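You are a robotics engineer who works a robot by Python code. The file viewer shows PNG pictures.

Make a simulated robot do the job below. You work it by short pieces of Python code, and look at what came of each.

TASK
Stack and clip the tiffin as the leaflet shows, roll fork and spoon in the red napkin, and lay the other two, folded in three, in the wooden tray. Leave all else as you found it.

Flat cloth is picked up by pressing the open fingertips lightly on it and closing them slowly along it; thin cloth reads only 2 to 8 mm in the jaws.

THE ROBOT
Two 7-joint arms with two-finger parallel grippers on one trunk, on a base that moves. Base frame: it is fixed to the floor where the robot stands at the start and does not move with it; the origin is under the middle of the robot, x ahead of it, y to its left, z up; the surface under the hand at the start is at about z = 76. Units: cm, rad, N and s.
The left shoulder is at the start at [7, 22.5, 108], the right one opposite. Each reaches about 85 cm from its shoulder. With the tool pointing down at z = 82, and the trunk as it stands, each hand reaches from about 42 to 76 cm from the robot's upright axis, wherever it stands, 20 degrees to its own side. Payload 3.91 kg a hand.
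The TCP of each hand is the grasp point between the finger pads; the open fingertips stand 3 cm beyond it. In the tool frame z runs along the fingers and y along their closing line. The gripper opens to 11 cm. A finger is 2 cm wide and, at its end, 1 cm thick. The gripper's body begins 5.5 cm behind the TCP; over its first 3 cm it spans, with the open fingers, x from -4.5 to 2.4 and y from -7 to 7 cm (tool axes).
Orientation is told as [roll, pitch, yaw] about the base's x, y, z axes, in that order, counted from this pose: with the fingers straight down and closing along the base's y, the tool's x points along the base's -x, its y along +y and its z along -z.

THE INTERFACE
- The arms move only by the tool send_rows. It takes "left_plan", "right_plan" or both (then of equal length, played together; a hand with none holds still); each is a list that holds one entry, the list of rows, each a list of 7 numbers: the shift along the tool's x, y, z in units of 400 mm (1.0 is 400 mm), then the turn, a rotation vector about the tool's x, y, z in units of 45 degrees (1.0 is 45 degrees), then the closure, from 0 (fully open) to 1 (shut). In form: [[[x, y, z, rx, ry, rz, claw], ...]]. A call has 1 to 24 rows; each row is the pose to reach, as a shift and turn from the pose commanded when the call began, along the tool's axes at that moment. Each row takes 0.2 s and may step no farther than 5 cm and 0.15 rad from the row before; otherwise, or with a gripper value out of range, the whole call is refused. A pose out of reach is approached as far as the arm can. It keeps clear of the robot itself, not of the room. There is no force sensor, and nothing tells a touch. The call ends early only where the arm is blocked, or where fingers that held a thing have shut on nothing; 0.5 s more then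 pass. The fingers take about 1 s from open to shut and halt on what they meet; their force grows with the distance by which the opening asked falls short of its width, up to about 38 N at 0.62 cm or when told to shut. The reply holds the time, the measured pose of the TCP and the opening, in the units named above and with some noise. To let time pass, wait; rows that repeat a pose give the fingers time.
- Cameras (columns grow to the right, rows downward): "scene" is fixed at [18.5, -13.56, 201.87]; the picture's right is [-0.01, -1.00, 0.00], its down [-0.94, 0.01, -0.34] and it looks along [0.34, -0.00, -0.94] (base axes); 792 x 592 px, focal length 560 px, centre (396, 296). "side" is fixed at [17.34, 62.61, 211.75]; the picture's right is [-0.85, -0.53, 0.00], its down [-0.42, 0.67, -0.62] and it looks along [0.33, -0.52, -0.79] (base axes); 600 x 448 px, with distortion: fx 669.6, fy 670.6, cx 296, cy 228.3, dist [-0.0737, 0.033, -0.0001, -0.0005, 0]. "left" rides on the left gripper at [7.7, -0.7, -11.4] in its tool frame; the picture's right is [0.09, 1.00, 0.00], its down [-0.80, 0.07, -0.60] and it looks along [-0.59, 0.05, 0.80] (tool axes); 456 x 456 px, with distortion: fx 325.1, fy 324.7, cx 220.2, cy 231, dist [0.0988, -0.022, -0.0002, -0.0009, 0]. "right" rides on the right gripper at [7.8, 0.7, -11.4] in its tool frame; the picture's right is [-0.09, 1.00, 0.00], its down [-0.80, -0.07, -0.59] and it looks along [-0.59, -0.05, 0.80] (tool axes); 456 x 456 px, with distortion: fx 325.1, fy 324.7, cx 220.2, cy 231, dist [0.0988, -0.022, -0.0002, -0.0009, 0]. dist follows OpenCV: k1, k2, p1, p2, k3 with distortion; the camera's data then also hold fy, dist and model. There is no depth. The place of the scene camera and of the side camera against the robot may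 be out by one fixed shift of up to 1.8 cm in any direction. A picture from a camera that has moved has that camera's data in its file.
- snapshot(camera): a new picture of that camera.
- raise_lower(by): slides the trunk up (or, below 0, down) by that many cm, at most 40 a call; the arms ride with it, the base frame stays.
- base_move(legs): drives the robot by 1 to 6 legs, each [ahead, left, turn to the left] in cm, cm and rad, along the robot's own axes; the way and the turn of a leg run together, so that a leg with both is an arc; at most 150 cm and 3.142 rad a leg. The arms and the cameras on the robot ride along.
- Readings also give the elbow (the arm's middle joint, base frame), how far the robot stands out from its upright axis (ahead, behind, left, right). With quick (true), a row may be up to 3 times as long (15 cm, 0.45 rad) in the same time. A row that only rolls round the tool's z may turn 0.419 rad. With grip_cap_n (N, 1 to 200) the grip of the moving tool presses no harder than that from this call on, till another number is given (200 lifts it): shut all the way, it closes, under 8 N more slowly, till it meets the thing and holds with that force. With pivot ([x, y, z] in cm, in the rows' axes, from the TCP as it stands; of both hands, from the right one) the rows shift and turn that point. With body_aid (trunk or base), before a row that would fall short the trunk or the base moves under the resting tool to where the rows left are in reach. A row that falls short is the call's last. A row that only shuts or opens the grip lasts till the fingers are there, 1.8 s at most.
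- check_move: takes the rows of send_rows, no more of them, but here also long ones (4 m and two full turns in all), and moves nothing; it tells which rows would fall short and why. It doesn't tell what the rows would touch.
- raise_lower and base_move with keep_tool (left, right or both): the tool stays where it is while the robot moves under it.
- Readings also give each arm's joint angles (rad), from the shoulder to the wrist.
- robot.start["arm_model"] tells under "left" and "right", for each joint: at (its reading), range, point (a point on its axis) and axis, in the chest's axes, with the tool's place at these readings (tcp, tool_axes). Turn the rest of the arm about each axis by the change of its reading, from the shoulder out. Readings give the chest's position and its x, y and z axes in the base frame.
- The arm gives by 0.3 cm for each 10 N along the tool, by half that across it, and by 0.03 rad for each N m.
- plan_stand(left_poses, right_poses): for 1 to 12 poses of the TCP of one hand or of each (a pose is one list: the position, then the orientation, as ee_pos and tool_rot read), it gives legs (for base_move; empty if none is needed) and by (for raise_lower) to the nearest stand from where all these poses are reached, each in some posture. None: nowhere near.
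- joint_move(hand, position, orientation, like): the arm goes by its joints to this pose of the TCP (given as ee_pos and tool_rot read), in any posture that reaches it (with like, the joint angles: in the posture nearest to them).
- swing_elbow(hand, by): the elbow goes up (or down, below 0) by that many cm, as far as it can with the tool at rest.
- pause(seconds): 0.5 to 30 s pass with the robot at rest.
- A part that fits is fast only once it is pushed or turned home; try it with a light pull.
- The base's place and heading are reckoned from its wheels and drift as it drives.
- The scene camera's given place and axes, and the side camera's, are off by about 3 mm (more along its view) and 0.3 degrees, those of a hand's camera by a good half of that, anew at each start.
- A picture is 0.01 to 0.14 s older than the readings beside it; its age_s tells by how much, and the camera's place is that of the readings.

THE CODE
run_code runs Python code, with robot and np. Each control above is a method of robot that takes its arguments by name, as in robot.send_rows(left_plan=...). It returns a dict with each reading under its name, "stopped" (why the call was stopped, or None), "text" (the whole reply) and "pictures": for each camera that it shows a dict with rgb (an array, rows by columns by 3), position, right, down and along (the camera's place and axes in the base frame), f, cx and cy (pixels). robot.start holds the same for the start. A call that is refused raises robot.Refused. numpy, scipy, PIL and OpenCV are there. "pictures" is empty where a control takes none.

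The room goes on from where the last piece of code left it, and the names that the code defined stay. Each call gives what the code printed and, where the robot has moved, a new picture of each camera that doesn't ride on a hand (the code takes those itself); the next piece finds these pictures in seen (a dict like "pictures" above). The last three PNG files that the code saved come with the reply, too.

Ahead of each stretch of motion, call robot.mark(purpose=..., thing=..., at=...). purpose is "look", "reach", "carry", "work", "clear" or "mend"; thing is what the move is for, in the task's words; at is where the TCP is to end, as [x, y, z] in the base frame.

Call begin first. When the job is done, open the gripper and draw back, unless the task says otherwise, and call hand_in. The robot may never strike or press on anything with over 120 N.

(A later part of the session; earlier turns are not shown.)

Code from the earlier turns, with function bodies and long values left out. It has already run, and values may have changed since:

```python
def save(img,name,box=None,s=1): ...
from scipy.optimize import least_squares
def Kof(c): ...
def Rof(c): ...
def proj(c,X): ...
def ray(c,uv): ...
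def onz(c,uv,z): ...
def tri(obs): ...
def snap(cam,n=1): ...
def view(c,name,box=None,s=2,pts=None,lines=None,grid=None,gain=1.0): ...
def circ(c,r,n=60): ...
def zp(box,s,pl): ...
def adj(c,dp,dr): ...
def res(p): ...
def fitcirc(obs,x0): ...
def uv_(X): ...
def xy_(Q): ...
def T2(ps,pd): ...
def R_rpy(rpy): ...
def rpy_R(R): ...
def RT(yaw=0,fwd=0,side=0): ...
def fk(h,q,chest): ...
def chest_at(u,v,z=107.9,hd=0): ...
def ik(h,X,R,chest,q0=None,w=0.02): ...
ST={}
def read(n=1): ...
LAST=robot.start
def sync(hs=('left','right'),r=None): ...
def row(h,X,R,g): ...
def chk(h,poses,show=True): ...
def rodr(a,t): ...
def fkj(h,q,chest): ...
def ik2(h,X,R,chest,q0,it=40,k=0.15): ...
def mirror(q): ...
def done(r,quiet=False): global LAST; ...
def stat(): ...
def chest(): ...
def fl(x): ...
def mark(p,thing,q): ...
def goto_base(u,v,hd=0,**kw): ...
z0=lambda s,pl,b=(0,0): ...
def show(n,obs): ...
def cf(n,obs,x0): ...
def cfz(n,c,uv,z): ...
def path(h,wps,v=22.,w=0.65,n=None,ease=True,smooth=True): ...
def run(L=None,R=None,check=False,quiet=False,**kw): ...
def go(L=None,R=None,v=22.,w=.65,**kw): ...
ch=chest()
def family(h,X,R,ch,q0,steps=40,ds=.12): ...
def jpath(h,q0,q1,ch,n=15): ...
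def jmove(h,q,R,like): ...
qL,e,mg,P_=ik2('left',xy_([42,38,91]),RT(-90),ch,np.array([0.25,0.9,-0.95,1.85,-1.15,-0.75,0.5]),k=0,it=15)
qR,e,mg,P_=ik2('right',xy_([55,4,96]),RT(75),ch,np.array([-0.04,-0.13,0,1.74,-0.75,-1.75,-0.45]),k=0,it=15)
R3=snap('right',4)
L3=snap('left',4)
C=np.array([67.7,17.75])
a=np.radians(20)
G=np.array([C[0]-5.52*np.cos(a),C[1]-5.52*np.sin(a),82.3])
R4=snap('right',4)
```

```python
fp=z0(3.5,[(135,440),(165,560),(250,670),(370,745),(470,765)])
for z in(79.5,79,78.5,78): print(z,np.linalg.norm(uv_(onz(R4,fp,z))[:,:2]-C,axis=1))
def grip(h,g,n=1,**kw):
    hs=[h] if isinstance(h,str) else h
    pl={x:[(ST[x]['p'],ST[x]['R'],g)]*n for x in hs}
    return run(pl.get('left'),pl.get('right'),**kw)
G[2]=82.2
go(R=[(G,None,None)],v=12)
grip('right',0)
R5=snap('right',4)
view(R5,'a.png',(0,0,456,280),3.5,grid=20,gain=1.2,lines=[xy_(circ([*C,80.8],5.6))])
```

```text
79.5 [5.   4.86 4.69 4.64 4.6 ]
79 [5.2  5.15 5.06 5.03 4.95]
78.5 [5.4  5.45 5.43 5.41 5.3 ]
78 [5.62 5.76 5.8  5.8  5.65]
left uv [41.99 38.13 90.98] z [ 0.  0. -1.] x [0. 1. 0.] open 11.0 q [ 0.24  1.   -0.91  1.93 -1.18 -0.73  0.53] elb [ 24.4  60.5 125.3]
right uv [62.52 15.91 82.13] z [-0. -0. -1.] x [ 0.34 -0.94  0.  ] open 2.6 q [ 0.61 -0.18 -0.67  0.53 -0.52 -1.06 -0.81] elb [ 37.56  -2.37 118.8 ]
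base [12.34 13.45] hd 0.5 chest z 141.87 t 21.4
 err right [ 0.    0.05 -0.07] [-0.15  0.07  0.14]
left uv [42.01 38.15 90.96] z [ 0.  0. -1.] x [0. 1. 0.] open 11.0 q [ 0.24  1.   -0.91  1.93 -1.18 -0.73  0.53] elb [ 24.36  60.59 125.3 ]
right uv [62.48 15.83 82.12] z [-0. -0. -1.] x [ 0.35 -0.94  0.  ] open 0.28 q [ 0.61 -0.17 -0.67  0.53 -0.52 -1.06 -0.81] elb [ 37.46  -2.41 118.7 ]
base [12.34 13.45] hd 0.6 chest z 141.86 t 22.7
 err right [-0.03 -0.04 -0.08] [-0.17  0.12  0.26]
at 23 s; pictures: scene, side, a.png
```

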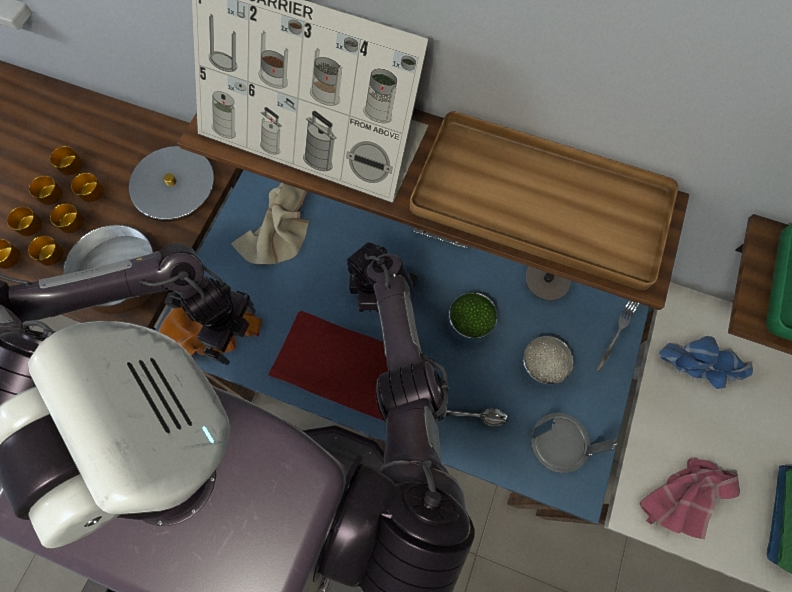

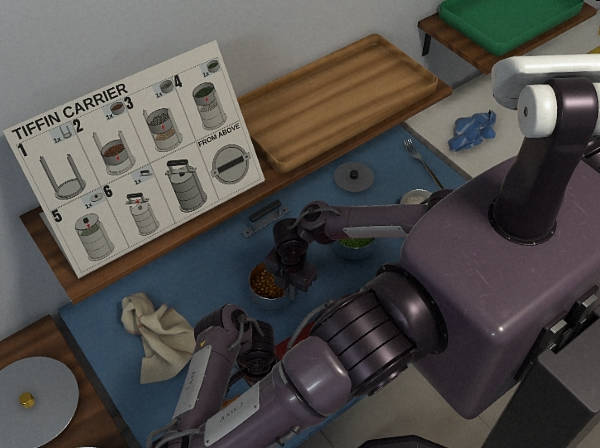

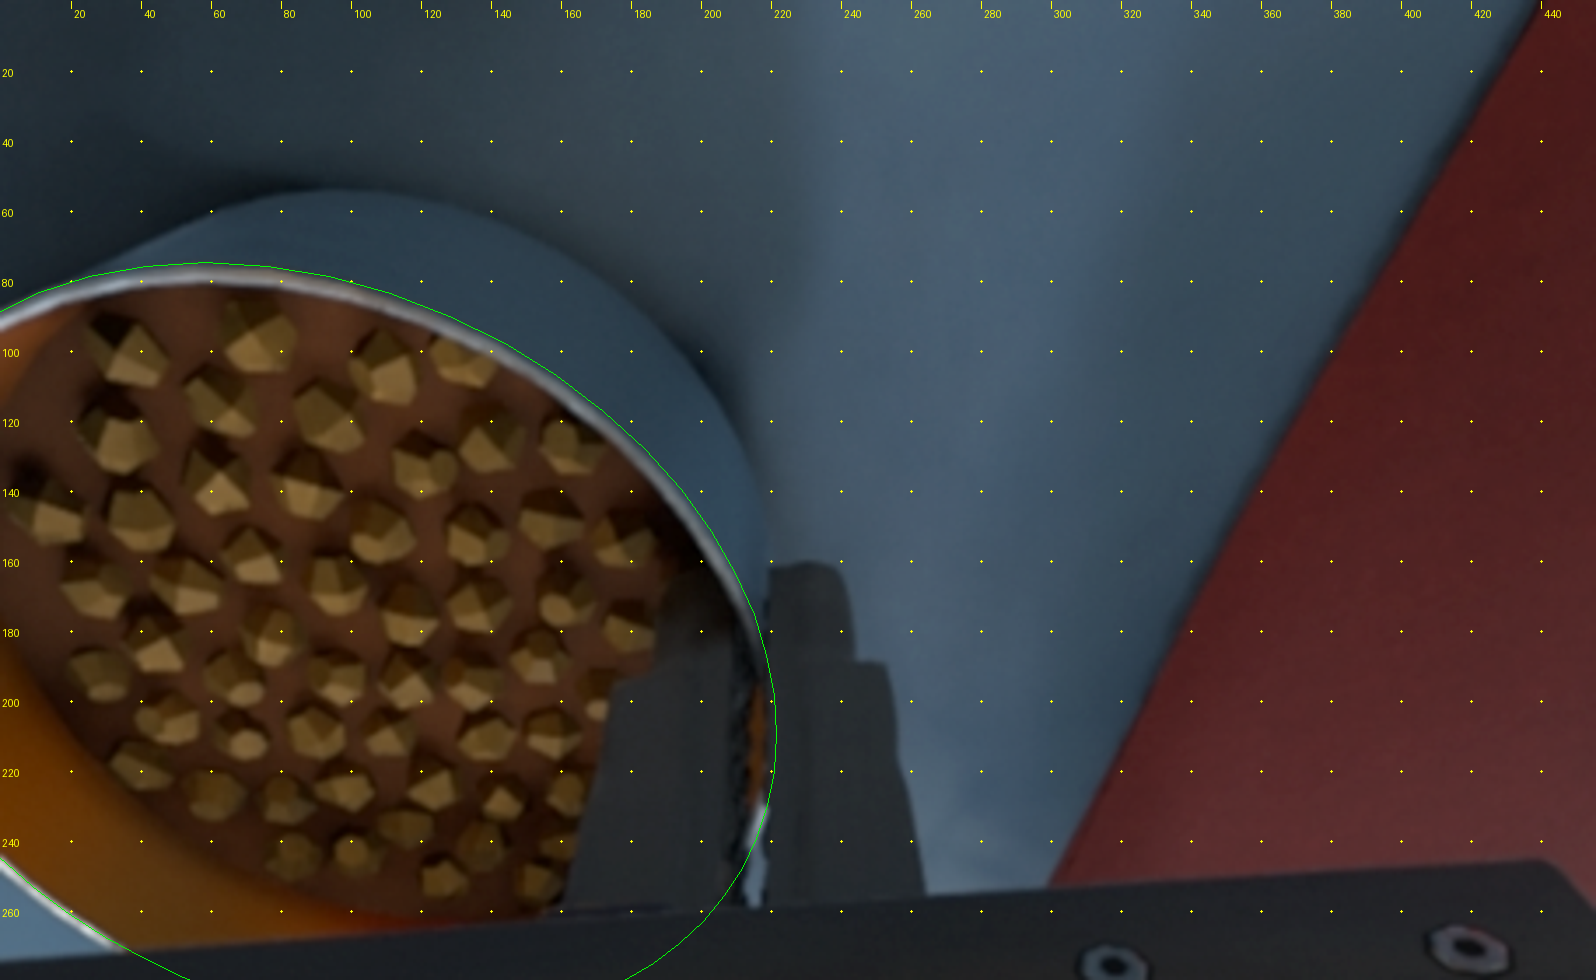

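```python
wp=[(G+[-.7,-.7,3.5],None,None),([55,5,92],RT(102),None),([45.5,-18,100.3],RT(93),None),([42.5,-34.7,100.5],RT(90),None)]
r=go(R=wp,v=18,check=True)
if 'every row' in r['text']:
    mark('carry','tiffin bowl with chickpeas',[42.5,-34.7,82.7])
    go(R=wp,v=18)
    R6=snap('right',4)
    view(R6,'a.png',(0,0,456,280),3.5,grid=20,gain=1.2,lines=[xy_(circ([47.95,-34.75,76.3],6.48)),xy_([[47.24,-40.7,92],[49.4,-40.75,92]])])
```

```text
18 rows: every row is in reach
left uv [42.01 37.96 91.02] z [ 0.  0. -1.] x [0. 1. 0.] open 11.0 q [ 0.24  1.   -0.91  1.92 -1.18 -0.73  0.53] elb [ 24.49  60.54 125.3 ]
right uv [ 42.53 -34.72 100.53] z [-0. -0. -1.] x [-0. -1.  0.] open 0.28 q [ 0.74  1.68 -1.34  1.87 -0.98 -0.09  0.18] elb [ 18.97 -38.99 143.2 ]
base [12.34 13.45] hd 0.5 chest z 141.91 t 28.3
 err right [ 0.03 -0.02  0.03] [-0.11  0.   -0.03]
at 28 s; pictures: scene, side, a.png
```

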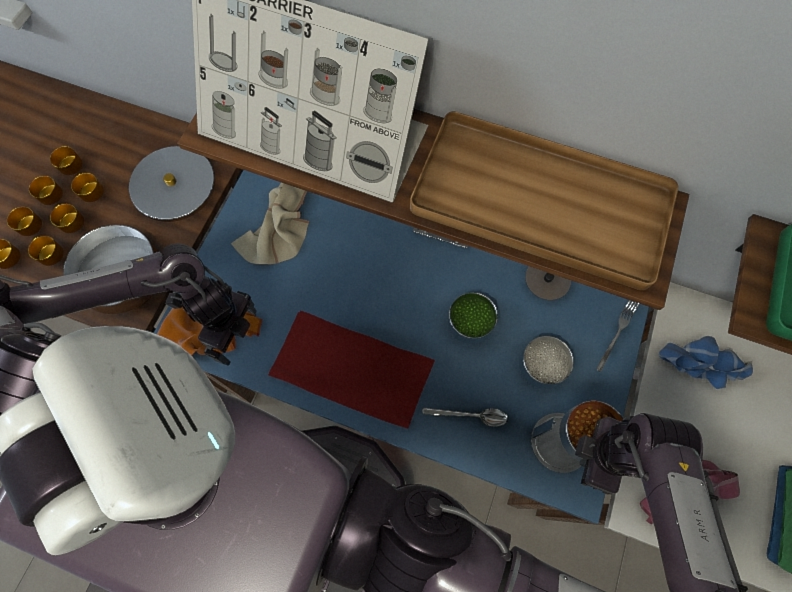

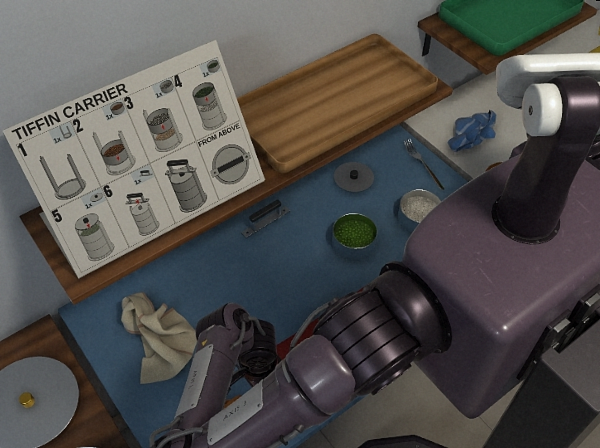

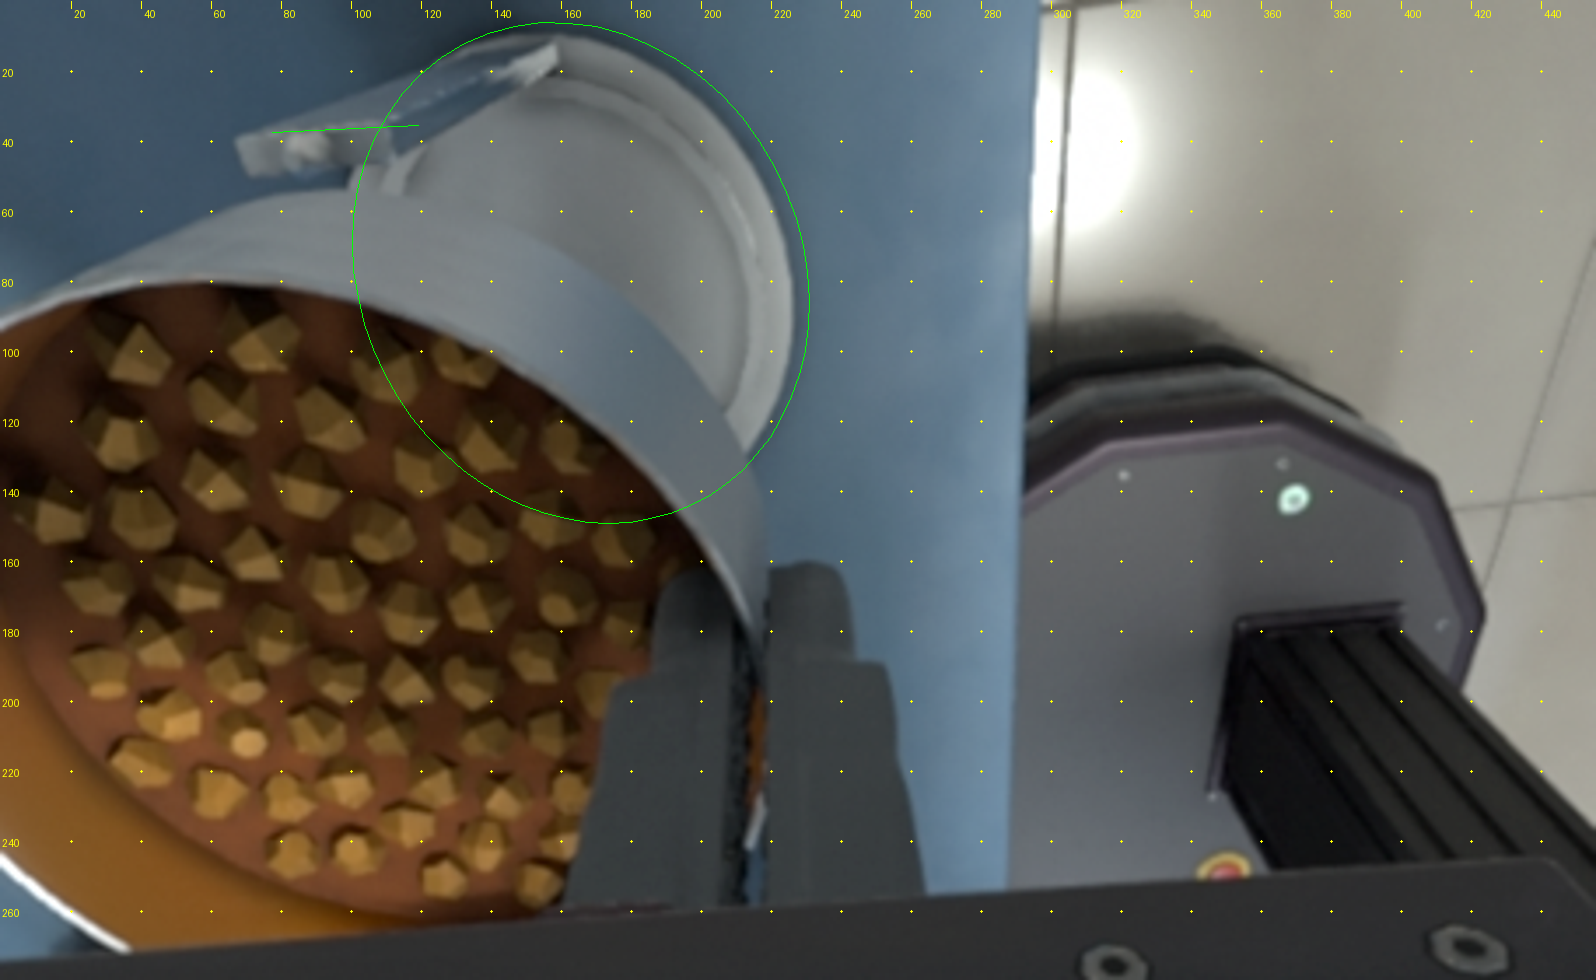

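```python
R6=snap('right',8)
view(R6,'a.png',(50,0,240,140),8,grid=10,gain=1.0)
def cfr(n,c,uv,z,r):
    Q=uv_(onz(c,uv,z))[:,:2]; o=least_squares(lambda q:np.linalg.norm(Q-q,axis=1)-r,Q.mean(0)+[1,1]); print(n,o.x,np.abs(o.fun).max().round(2)); return o.x
rim=z0(3.5,[(0,318),(100,284),(205,270),(400,303),(550,382),(680,500),(10,873),(110,948)])
for z in (99.0,99.2,99.4): cfz('rim',R6,rim,z)
bot=z0(3.5,[(150,243),(250,202),(345,189),(450,205),(550,243),(650,318),(720,410),(755,490)])
for z in (94.0,94.3,94.6): cfz('bot',R6,bot,z)
base=z0(3.5,[(530,34),(600,44),(680,88),(750,170),(785,250),(795,320),(785,385),(752,445),(348,185)])
for z in (75.8,76.1,76.4): cfz('base',R6,base,z)
```

```text
rim [ 48.24 -34.5    5.73] 0.03
rim [ 48.15 -34.62   5.64] 0.03
rim [ 48.05 -34.74   5.55] 0.03
bot [ 48.35 -34.51   5.75] 0.03
bot [ 48.24 -34.64   5.66] 0.03
bot [ 48.14 -34.77   5.56] 0.03
base [ 48.51 -34.45   6.54] 0.07
base [ 48.45 -34.52   6.48] 0.07
base [ 48.4  -34.58   6.43] 0.07
at 28 s; pictures: a.png
```

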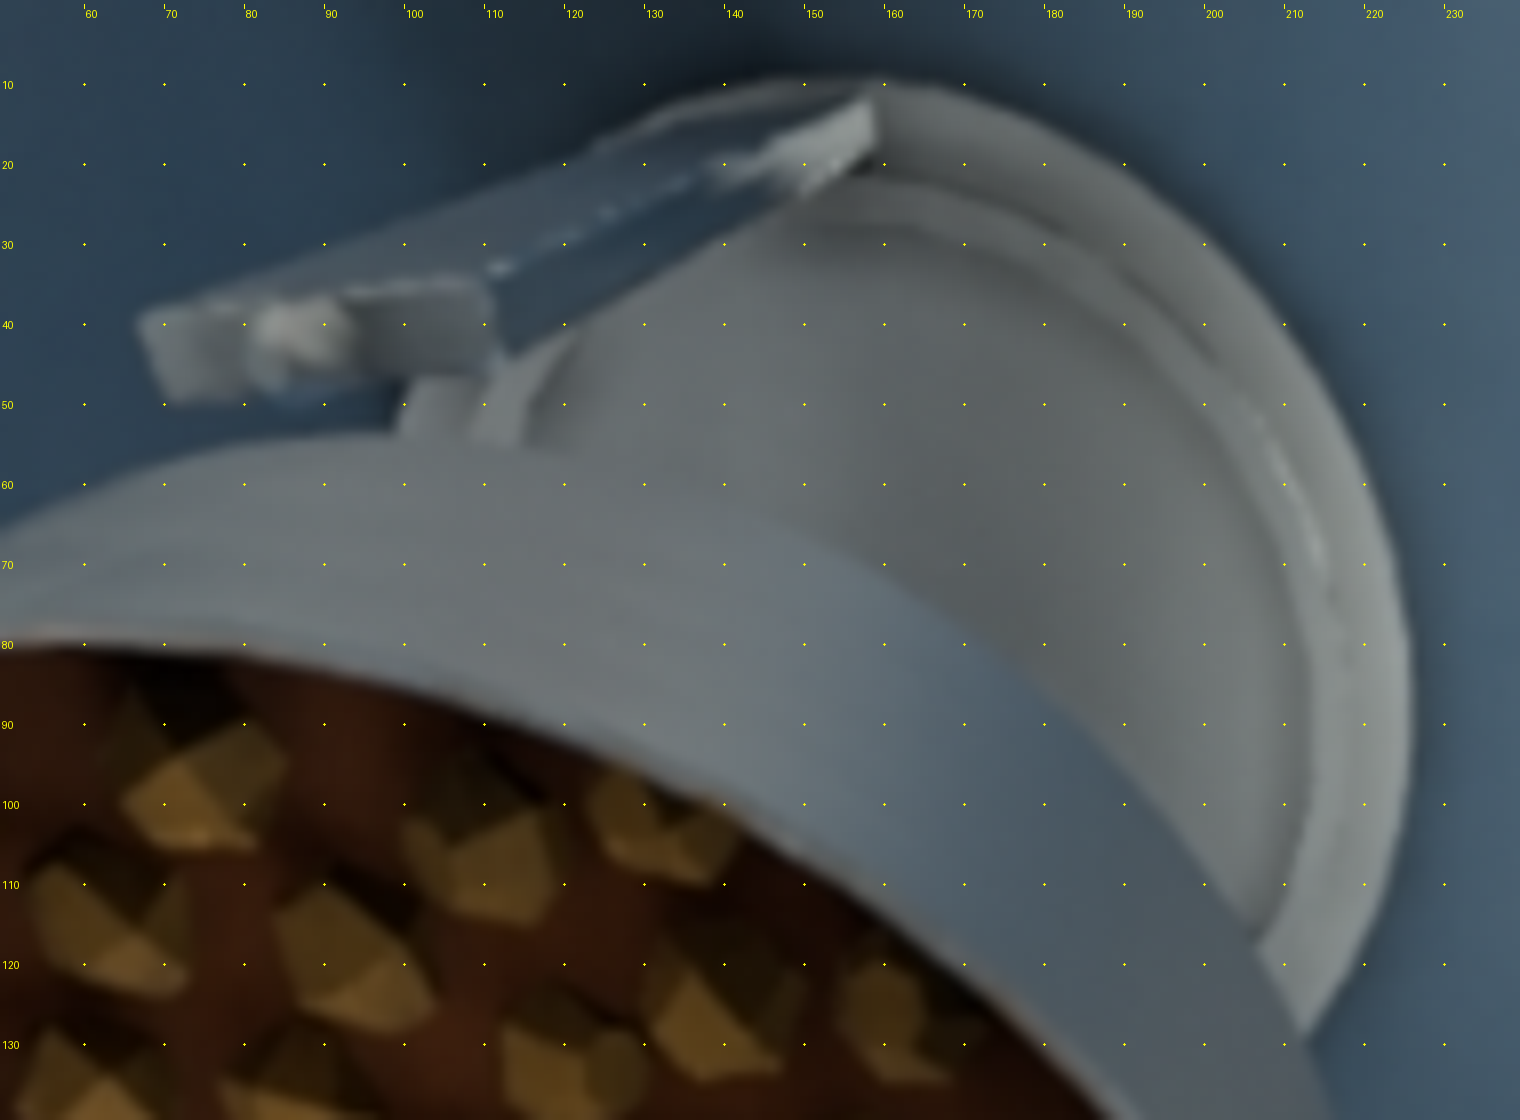

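```python
up=[(66.7,38.6),(110,34.2),(70.8,50),(112,46)]
for z in (91.5,92,92.5): print(z,uv_(onz(R6,up,z))[:,:2].round(2).tolist())
print('foot',uv_(onz(R6,[(158,12),(158.7,18)],76.2))[:,:2])
ring=zp((50,0),8,[(880,222),(1000,255),(1150,365),(1250,520),(1305,680),(1310,820),(1262,945),(530,400),(565,350)])
for z in (76.1,76.4,76.7): cfz('ring in',R6,ring,z)
ring=zp((50,0),8,[(900,177),(1050,232),(1200,370),(1300,530),(1345,680),(470,425)])
for z in (76.4,76.7): cfz('ring out',R6,ring,z)
```

```text
91.5 [[50.16, -40.69], [47.83, -40.74], [50.15, -40.17], [47.89, -40.22]]
92 [[49.96, -40.73], [47.69, -40.78], [49.94, -40.23], [47.75, -40.27]]
92.5 [[49.75, -40.77], [47.54, -40.82], [49.74, -40.28], [47.6, -40.33]]
foot [[ 47.55 -40.79]
 [ 47.58 -40.36]]
ring in [ 48.59 -34.4    5.3 ] 0.11
ring in [ 48.53 -34.47   5.25] 0.11
ring in [ 48.47 -34.54   5.21] 0.11
ring out [ 48.51 -34.52   5.65] 0.09
ring out [ 48.46 -34.59   5.6 ] 0.09
at 28 s; pictures: none, as the robot has not moved
```

```python
F=np.array([42.83,-34.54])
go(R=[([*F,99.9],None,None),([*F,96.5],None,None)],v=6)
R7=snap('right',4)
view(R7,'a.png',(0,0,240,200),6,grid=10,gain=1.0,lines=[xy_(circ([48.45,-34.52,76.1],6.48))])
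```

```text
left uv [42.01 37.95 91.02] z [ 0.  0. -1.] x [0. 1. 0.] open 11.0 q [ 0.24  1.   -0.91  1.92 -1.18 -0.73  0.53] elb [ 24.4  60.5 125.3]
right uv [ 42.85 -34.54  96.49] z [-0. -0. -1.] x [-0. -1.  0.] open 0.28 q [ 0.69  1.59 -1.38  1.78 -0.89 -0.12  0.16] elb [ 20.77 -38.94 141.1 ]
base [12.34 13.45] hd 0.5 chest z 141.91 t 29.8
 err right [ 0.02 -0.   -0.01] [-0.11  0.   -0.03]
at 30 s; pictures: scene, side, a.png
```

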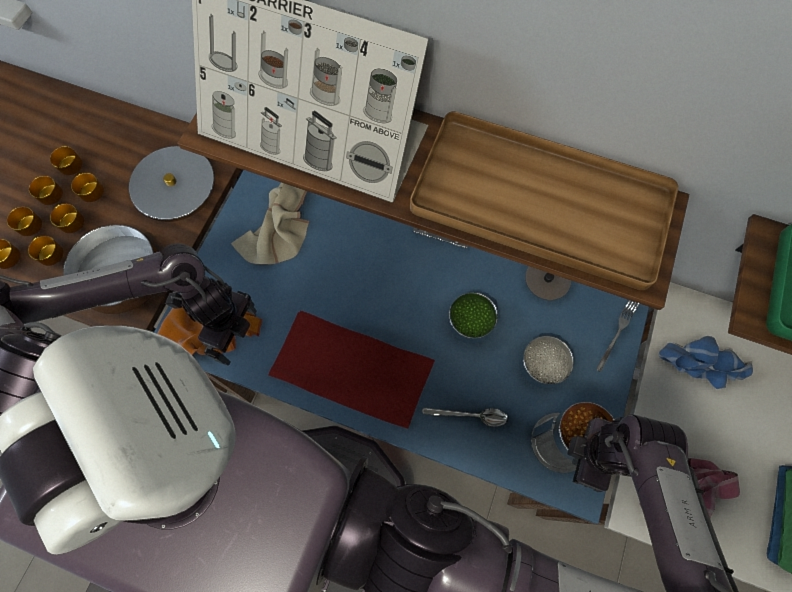

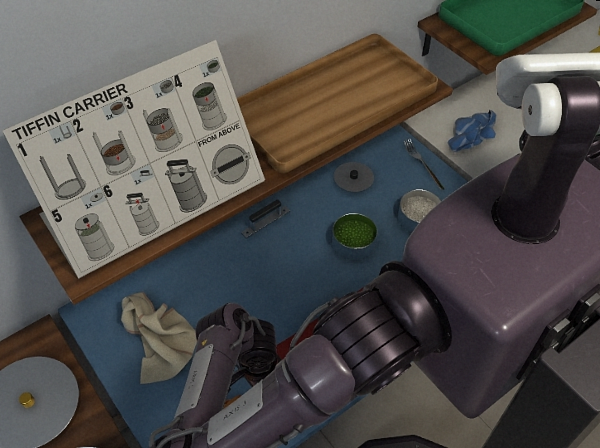

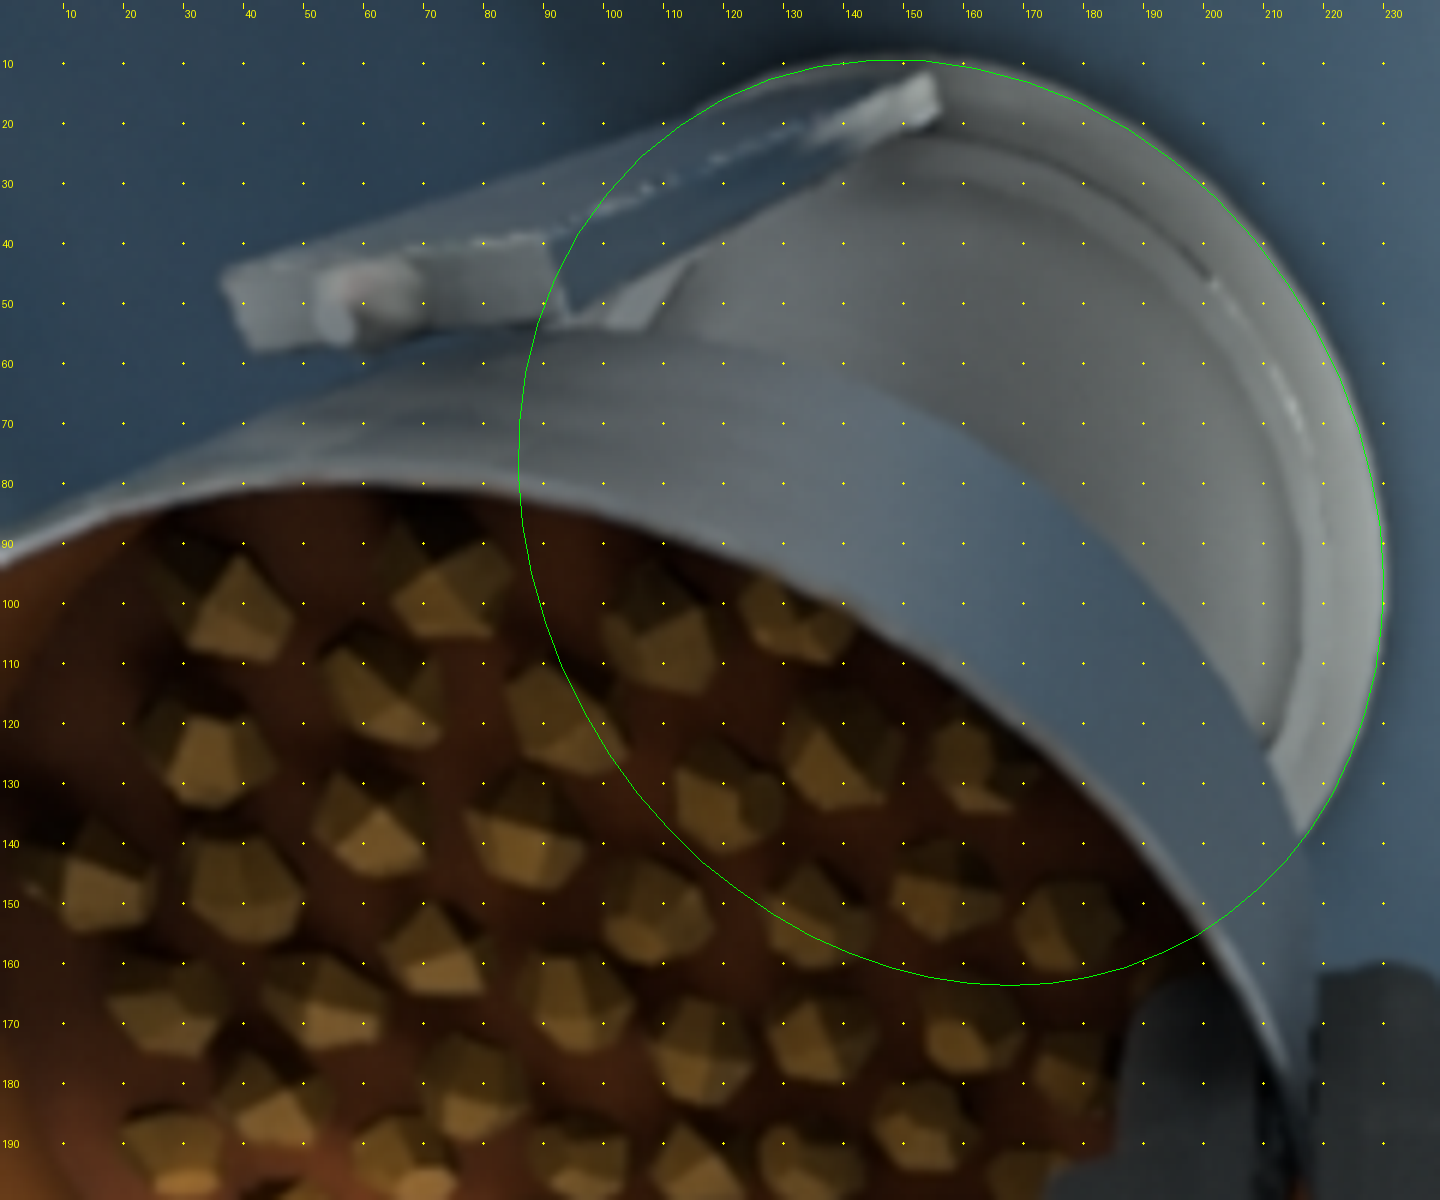

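```python
go(R=[([*F,83.6],None,None)],v=10)
R8=snap('right',4)
view(R8,'a.png',(0,0,300,280),4.5,grid=10,gain=1.0,lines=[xy_(circ([48.45,-34.52,76.1],6.48))])
```

```text
left uv [42.   37.97 91.02] z [ 0.  0. -1.] x [0. 1. 0.] open 11.0 q [ 0.24  1.   -0.91  1.92 -1.18 -0.73  0.53] elb [ 24.4  60.5 125.3]
right uv [ 42.83 -34.54  83.55] z [-0. -0. -1.] x [-0. -1.  0.] open 0.28 q [ 0.54  1.27 -1.46  1.4  -0.65 -0.12  0.06] elb [ 25.27 -36.99 132.8 ]
base [12.34 13.45] hd 0.5 chest z 141.91 t 31.8
 err right [ 0.   -0.   -0.05] [-0.11  0.   -0.03]
at 32 s; pictures: scene, side, a.png
```

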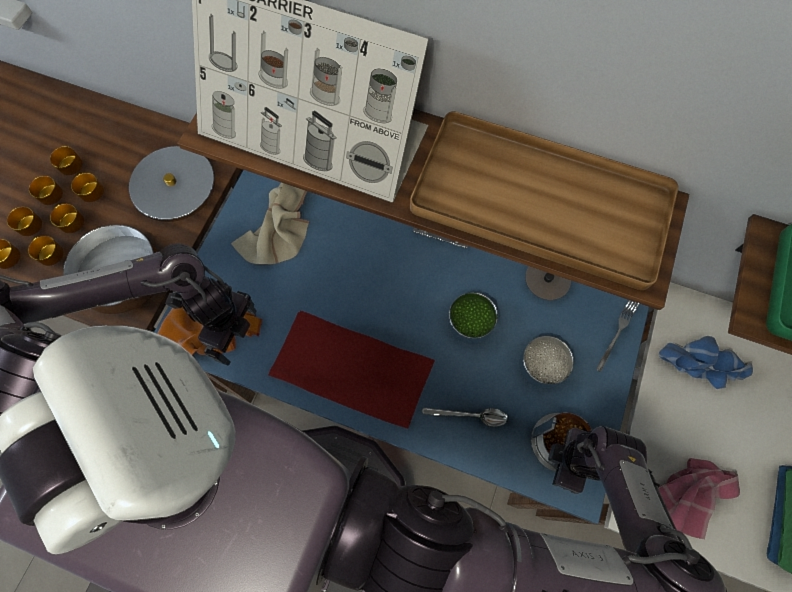

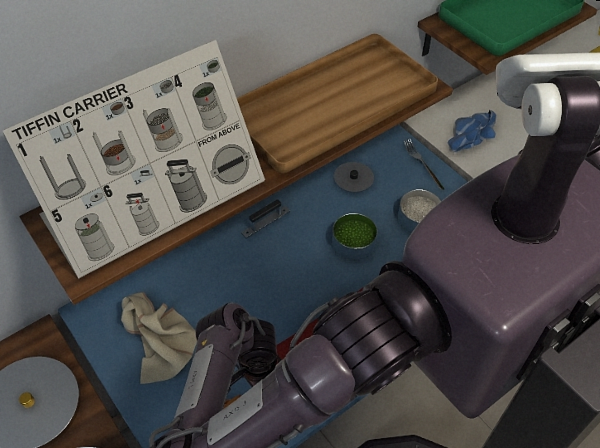

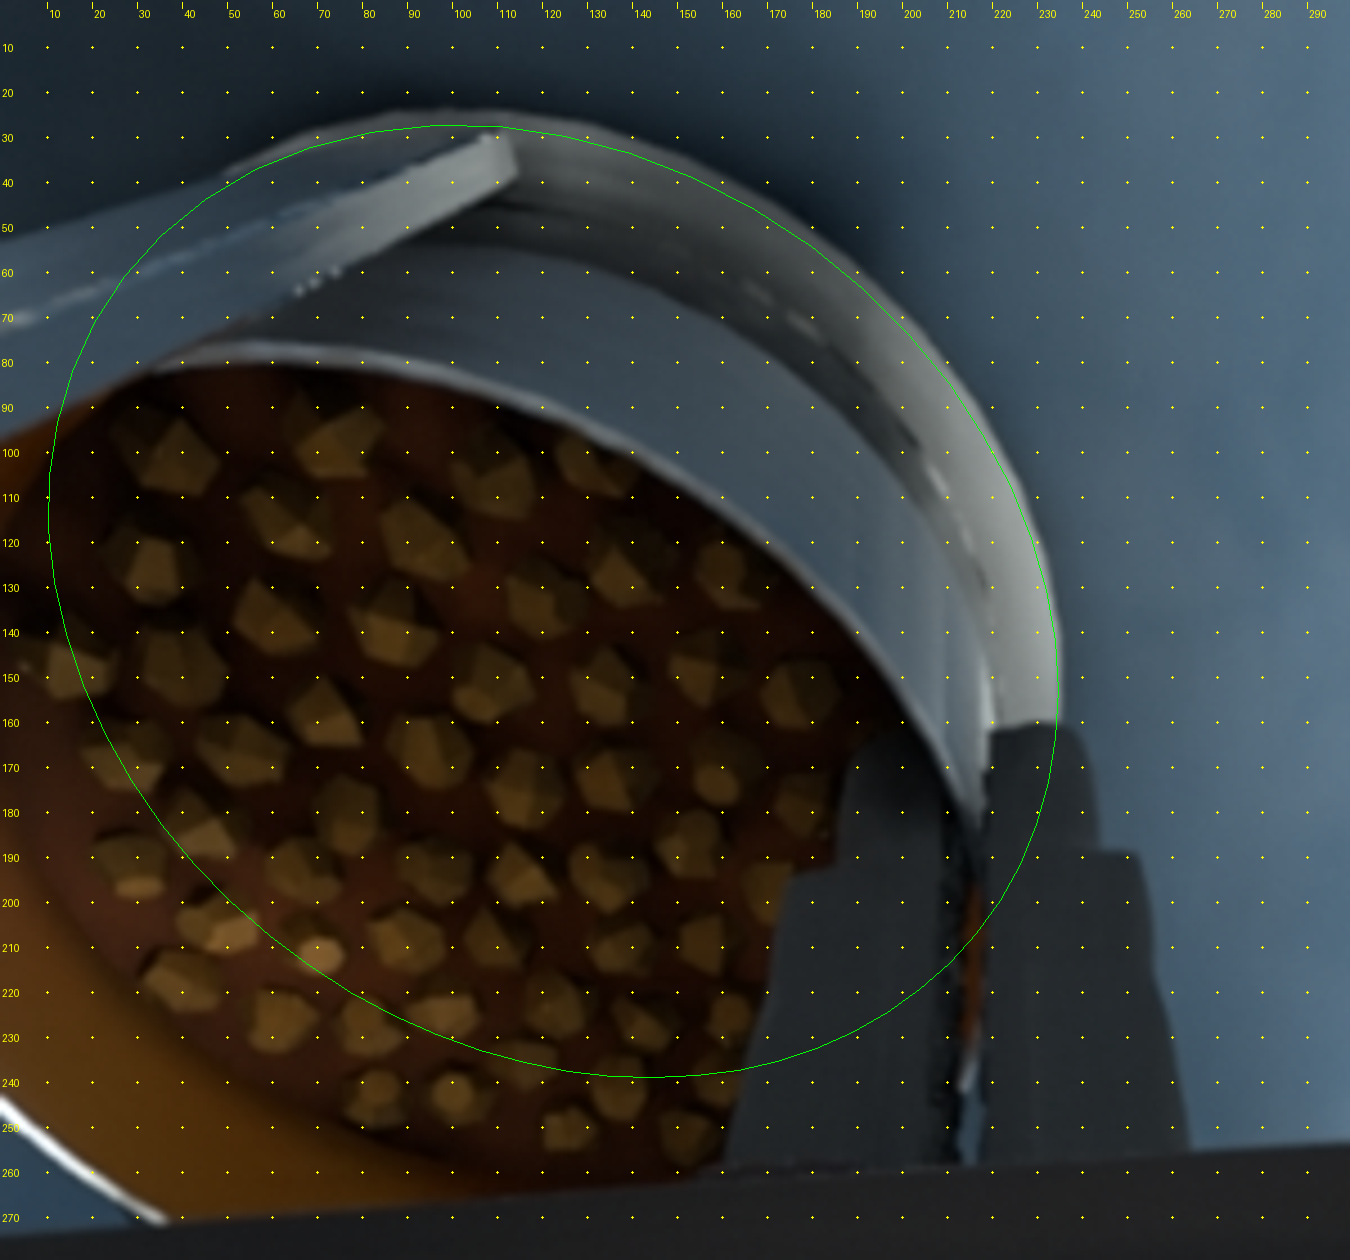

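```python
b8=z0(4.5,[(240,166),(350,122),(460,108),(600,125),(750,185),(900,305),(1000,450),(1050,580),(1064,680)])
x=cf('base',[(R6,base),(R8,b8)],[48.4,-34.5,76.3,6.5])
F=np.array([42.80,-34.57])
go(R=[([*F,82.5],None,None)],v=3)
R9=snap('right',4)
view(R9,'a.png',(0,0,300,280),4.5,grid=10,gain=1.0)
```

```text
base [ 48.71 -34.25  74.73] r 6.76 err 0.12
left uv [42.   37.96 91.02] z [ 0.  0. -1.] x [0. 1. 0.] open 11.0 q [ 0.24  1.   -0.91  1.92 -1.18 -0.73  0.53] elb [ 24.4  60.5 125.3]
right uv [ 42.76 -34.58  82.53] z [ 0. -0. -1.] x [-0. -1.  0.] open 0.28 q [ 0.53  1.24 -1.46  1.36 -0.64 -0.12  0.04] elb [ 25.57 -36.66 132.1 ]
base [12.34 13.45] hd 0.5 chest z 141.91 t 32.7
 err right [-0.04 -0.01  0.03] [-0.11 -0.11 -0.03]
at 33 s; pictures: scene, side, a.png
```

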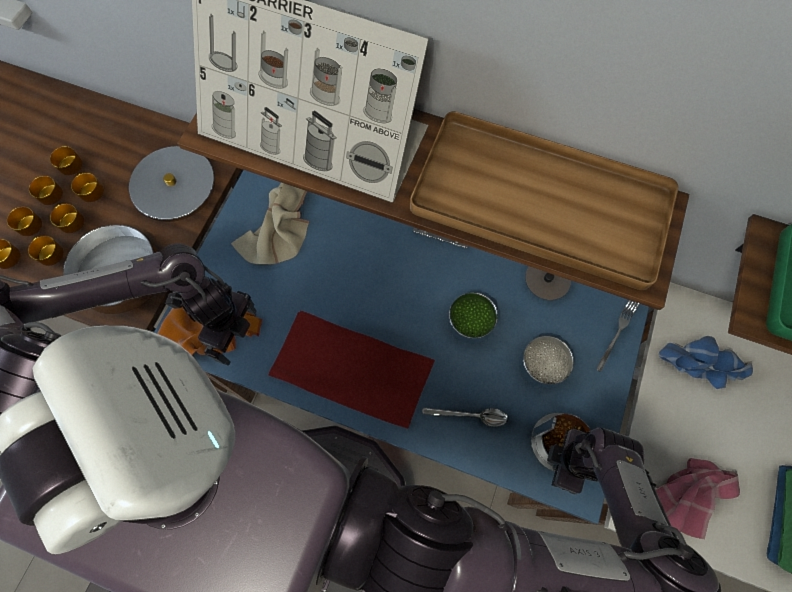

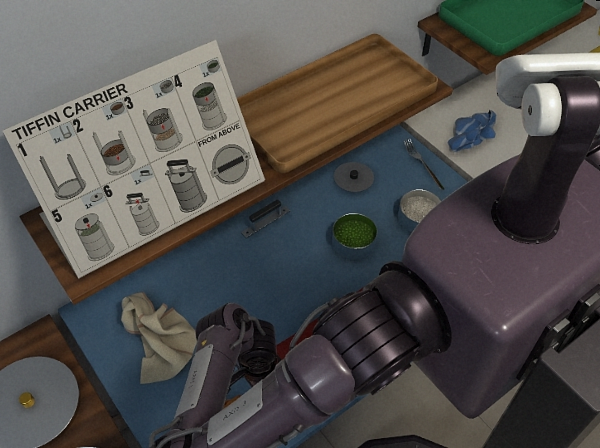

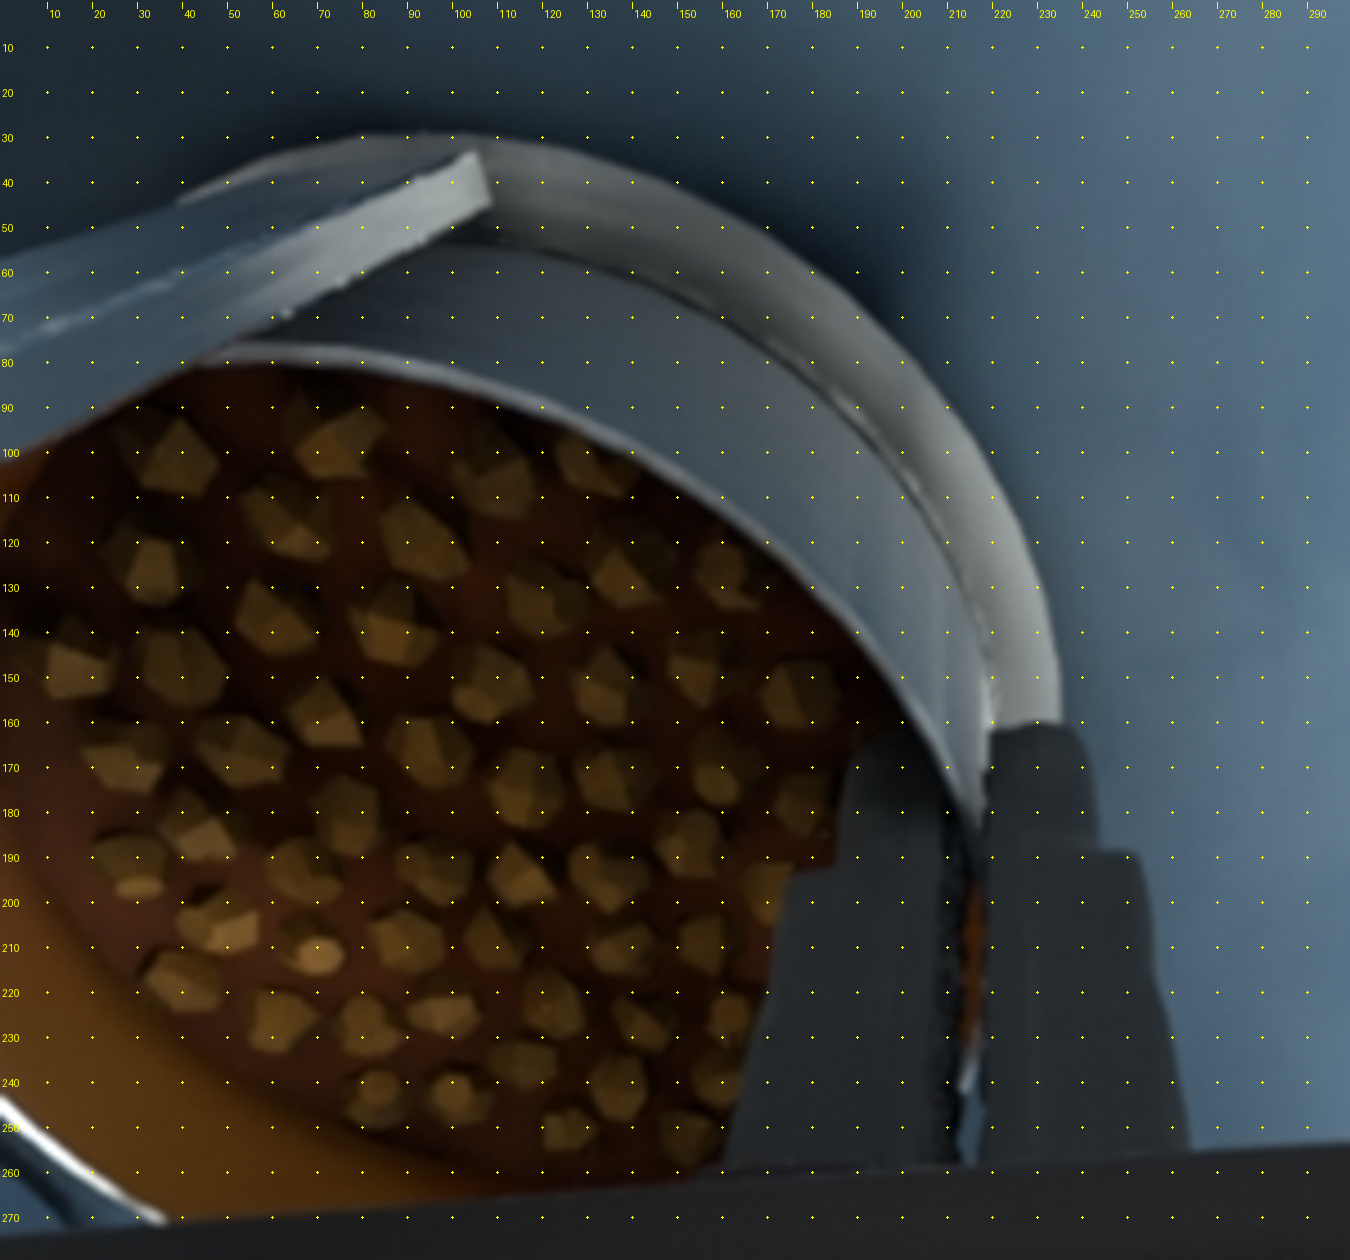

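```python
mark('work','tiffin bowl with chickpeas',[*F,82.3])
go(R=[([*F,82.1],None,None)],v=2)
R10=snap('right',4)
view(R10,'a.png',(0,0,300,280),4.5,grid=10,gain=1.0)
print(R9['position'],R10['position'])
```

```text
left uv [41.95 38.04 91.01] z [ 0.  0. -1.] x [0. 1. 0.] open 11.0 q [ 0.24  1.   -0.91  1.92 -1.18 -0.73  0.53] elb [ 24.4  60.5 125.3]
right uv [ 42.8  -34.57  82.5 ] z [ 0. -0. -1.] x [-0. -1.  0.] open 0.28 q [ 0.53  1.24 -1.46  1.35 -0.63 -0.12  0.04] elb [ 25.67 -36.63 132.  ]
base [12.34 13.45] hd 0.5 chest z 141.93 t 33.2
 err right [ 0.  -0.   0.4] [-0.17 -0.17 -0.03]
[ 24.06 -54.56  94.08] [ 24.07 -54.55  94.07]
at 33 s; pictures: scene, side, a.png
```

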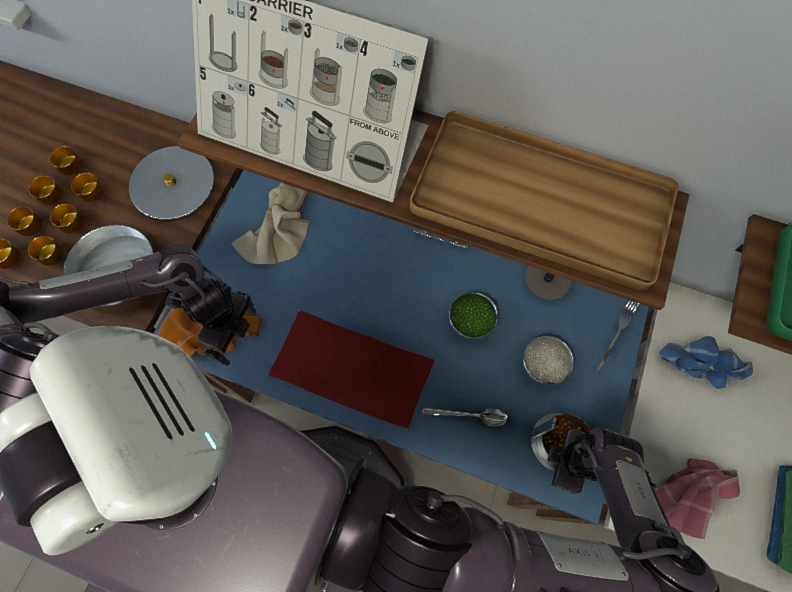

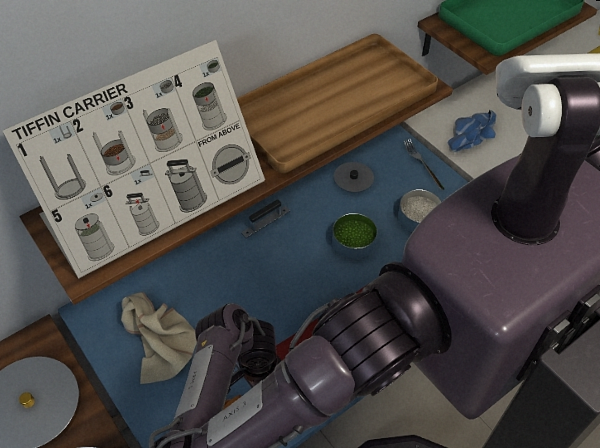

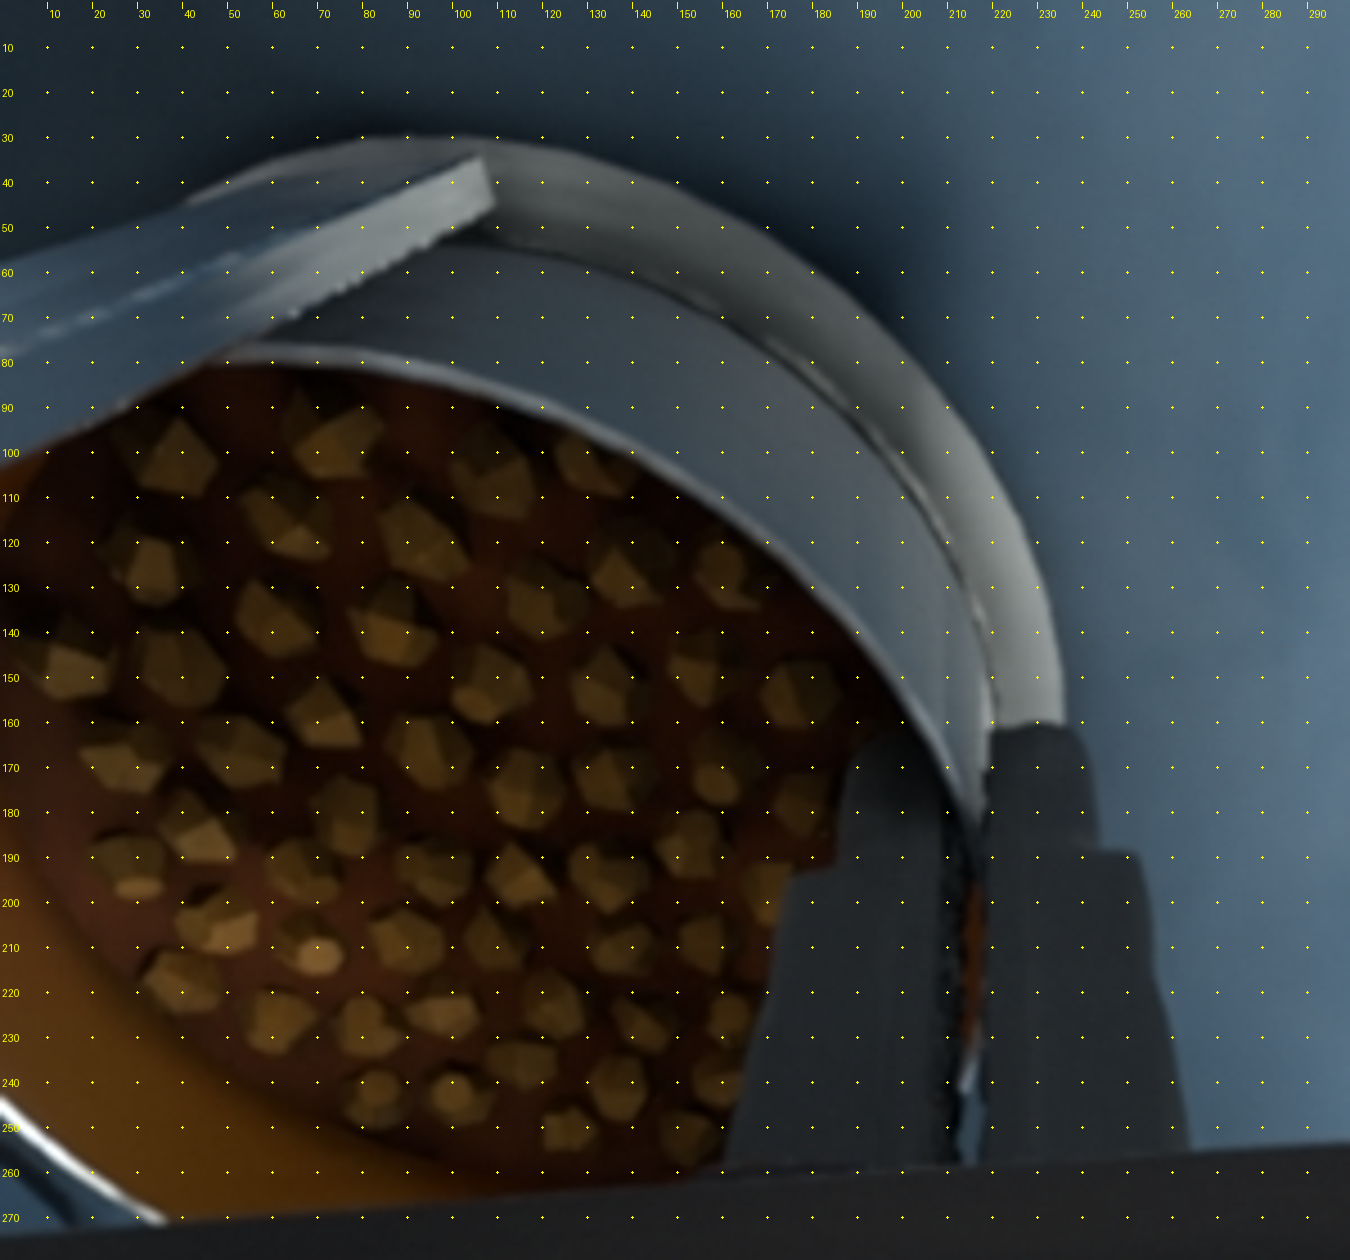

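```python
go(R=[([*F,82.95],None,None)],v=3)
R11=snap('right',4)
view(R11,'a.png',(0,0,300,280),4.5,grid=10,gain=1.0)
```

```text
left uv [41.99 37.97 91.03] z [ 0.  0. -1.] x [0. 1. 0.] open 11.0 q [ 0.24  1.   -0.91  1.92 -1.18 -0.73  0.53] elb [ 24.4  60.5 125.3]
right uv [ 42.79 -34.59  82.95] z [ 0. -0. -1.] x [-0. -1.  0.] open 0.28 q [ 0.53  1.25 -1.46  1.38 -0.64 -0.12  0.05] elb [ 25.42 -36.83 132.4 ]
base [12.34 13.45] hd 0.6 chest z 141.9 t 34.1
 err right [-0.01 -0.02  0.  ] [-0.11 -0.11 -0.03]
at 34 s; pictures: scene, side, a.png
```

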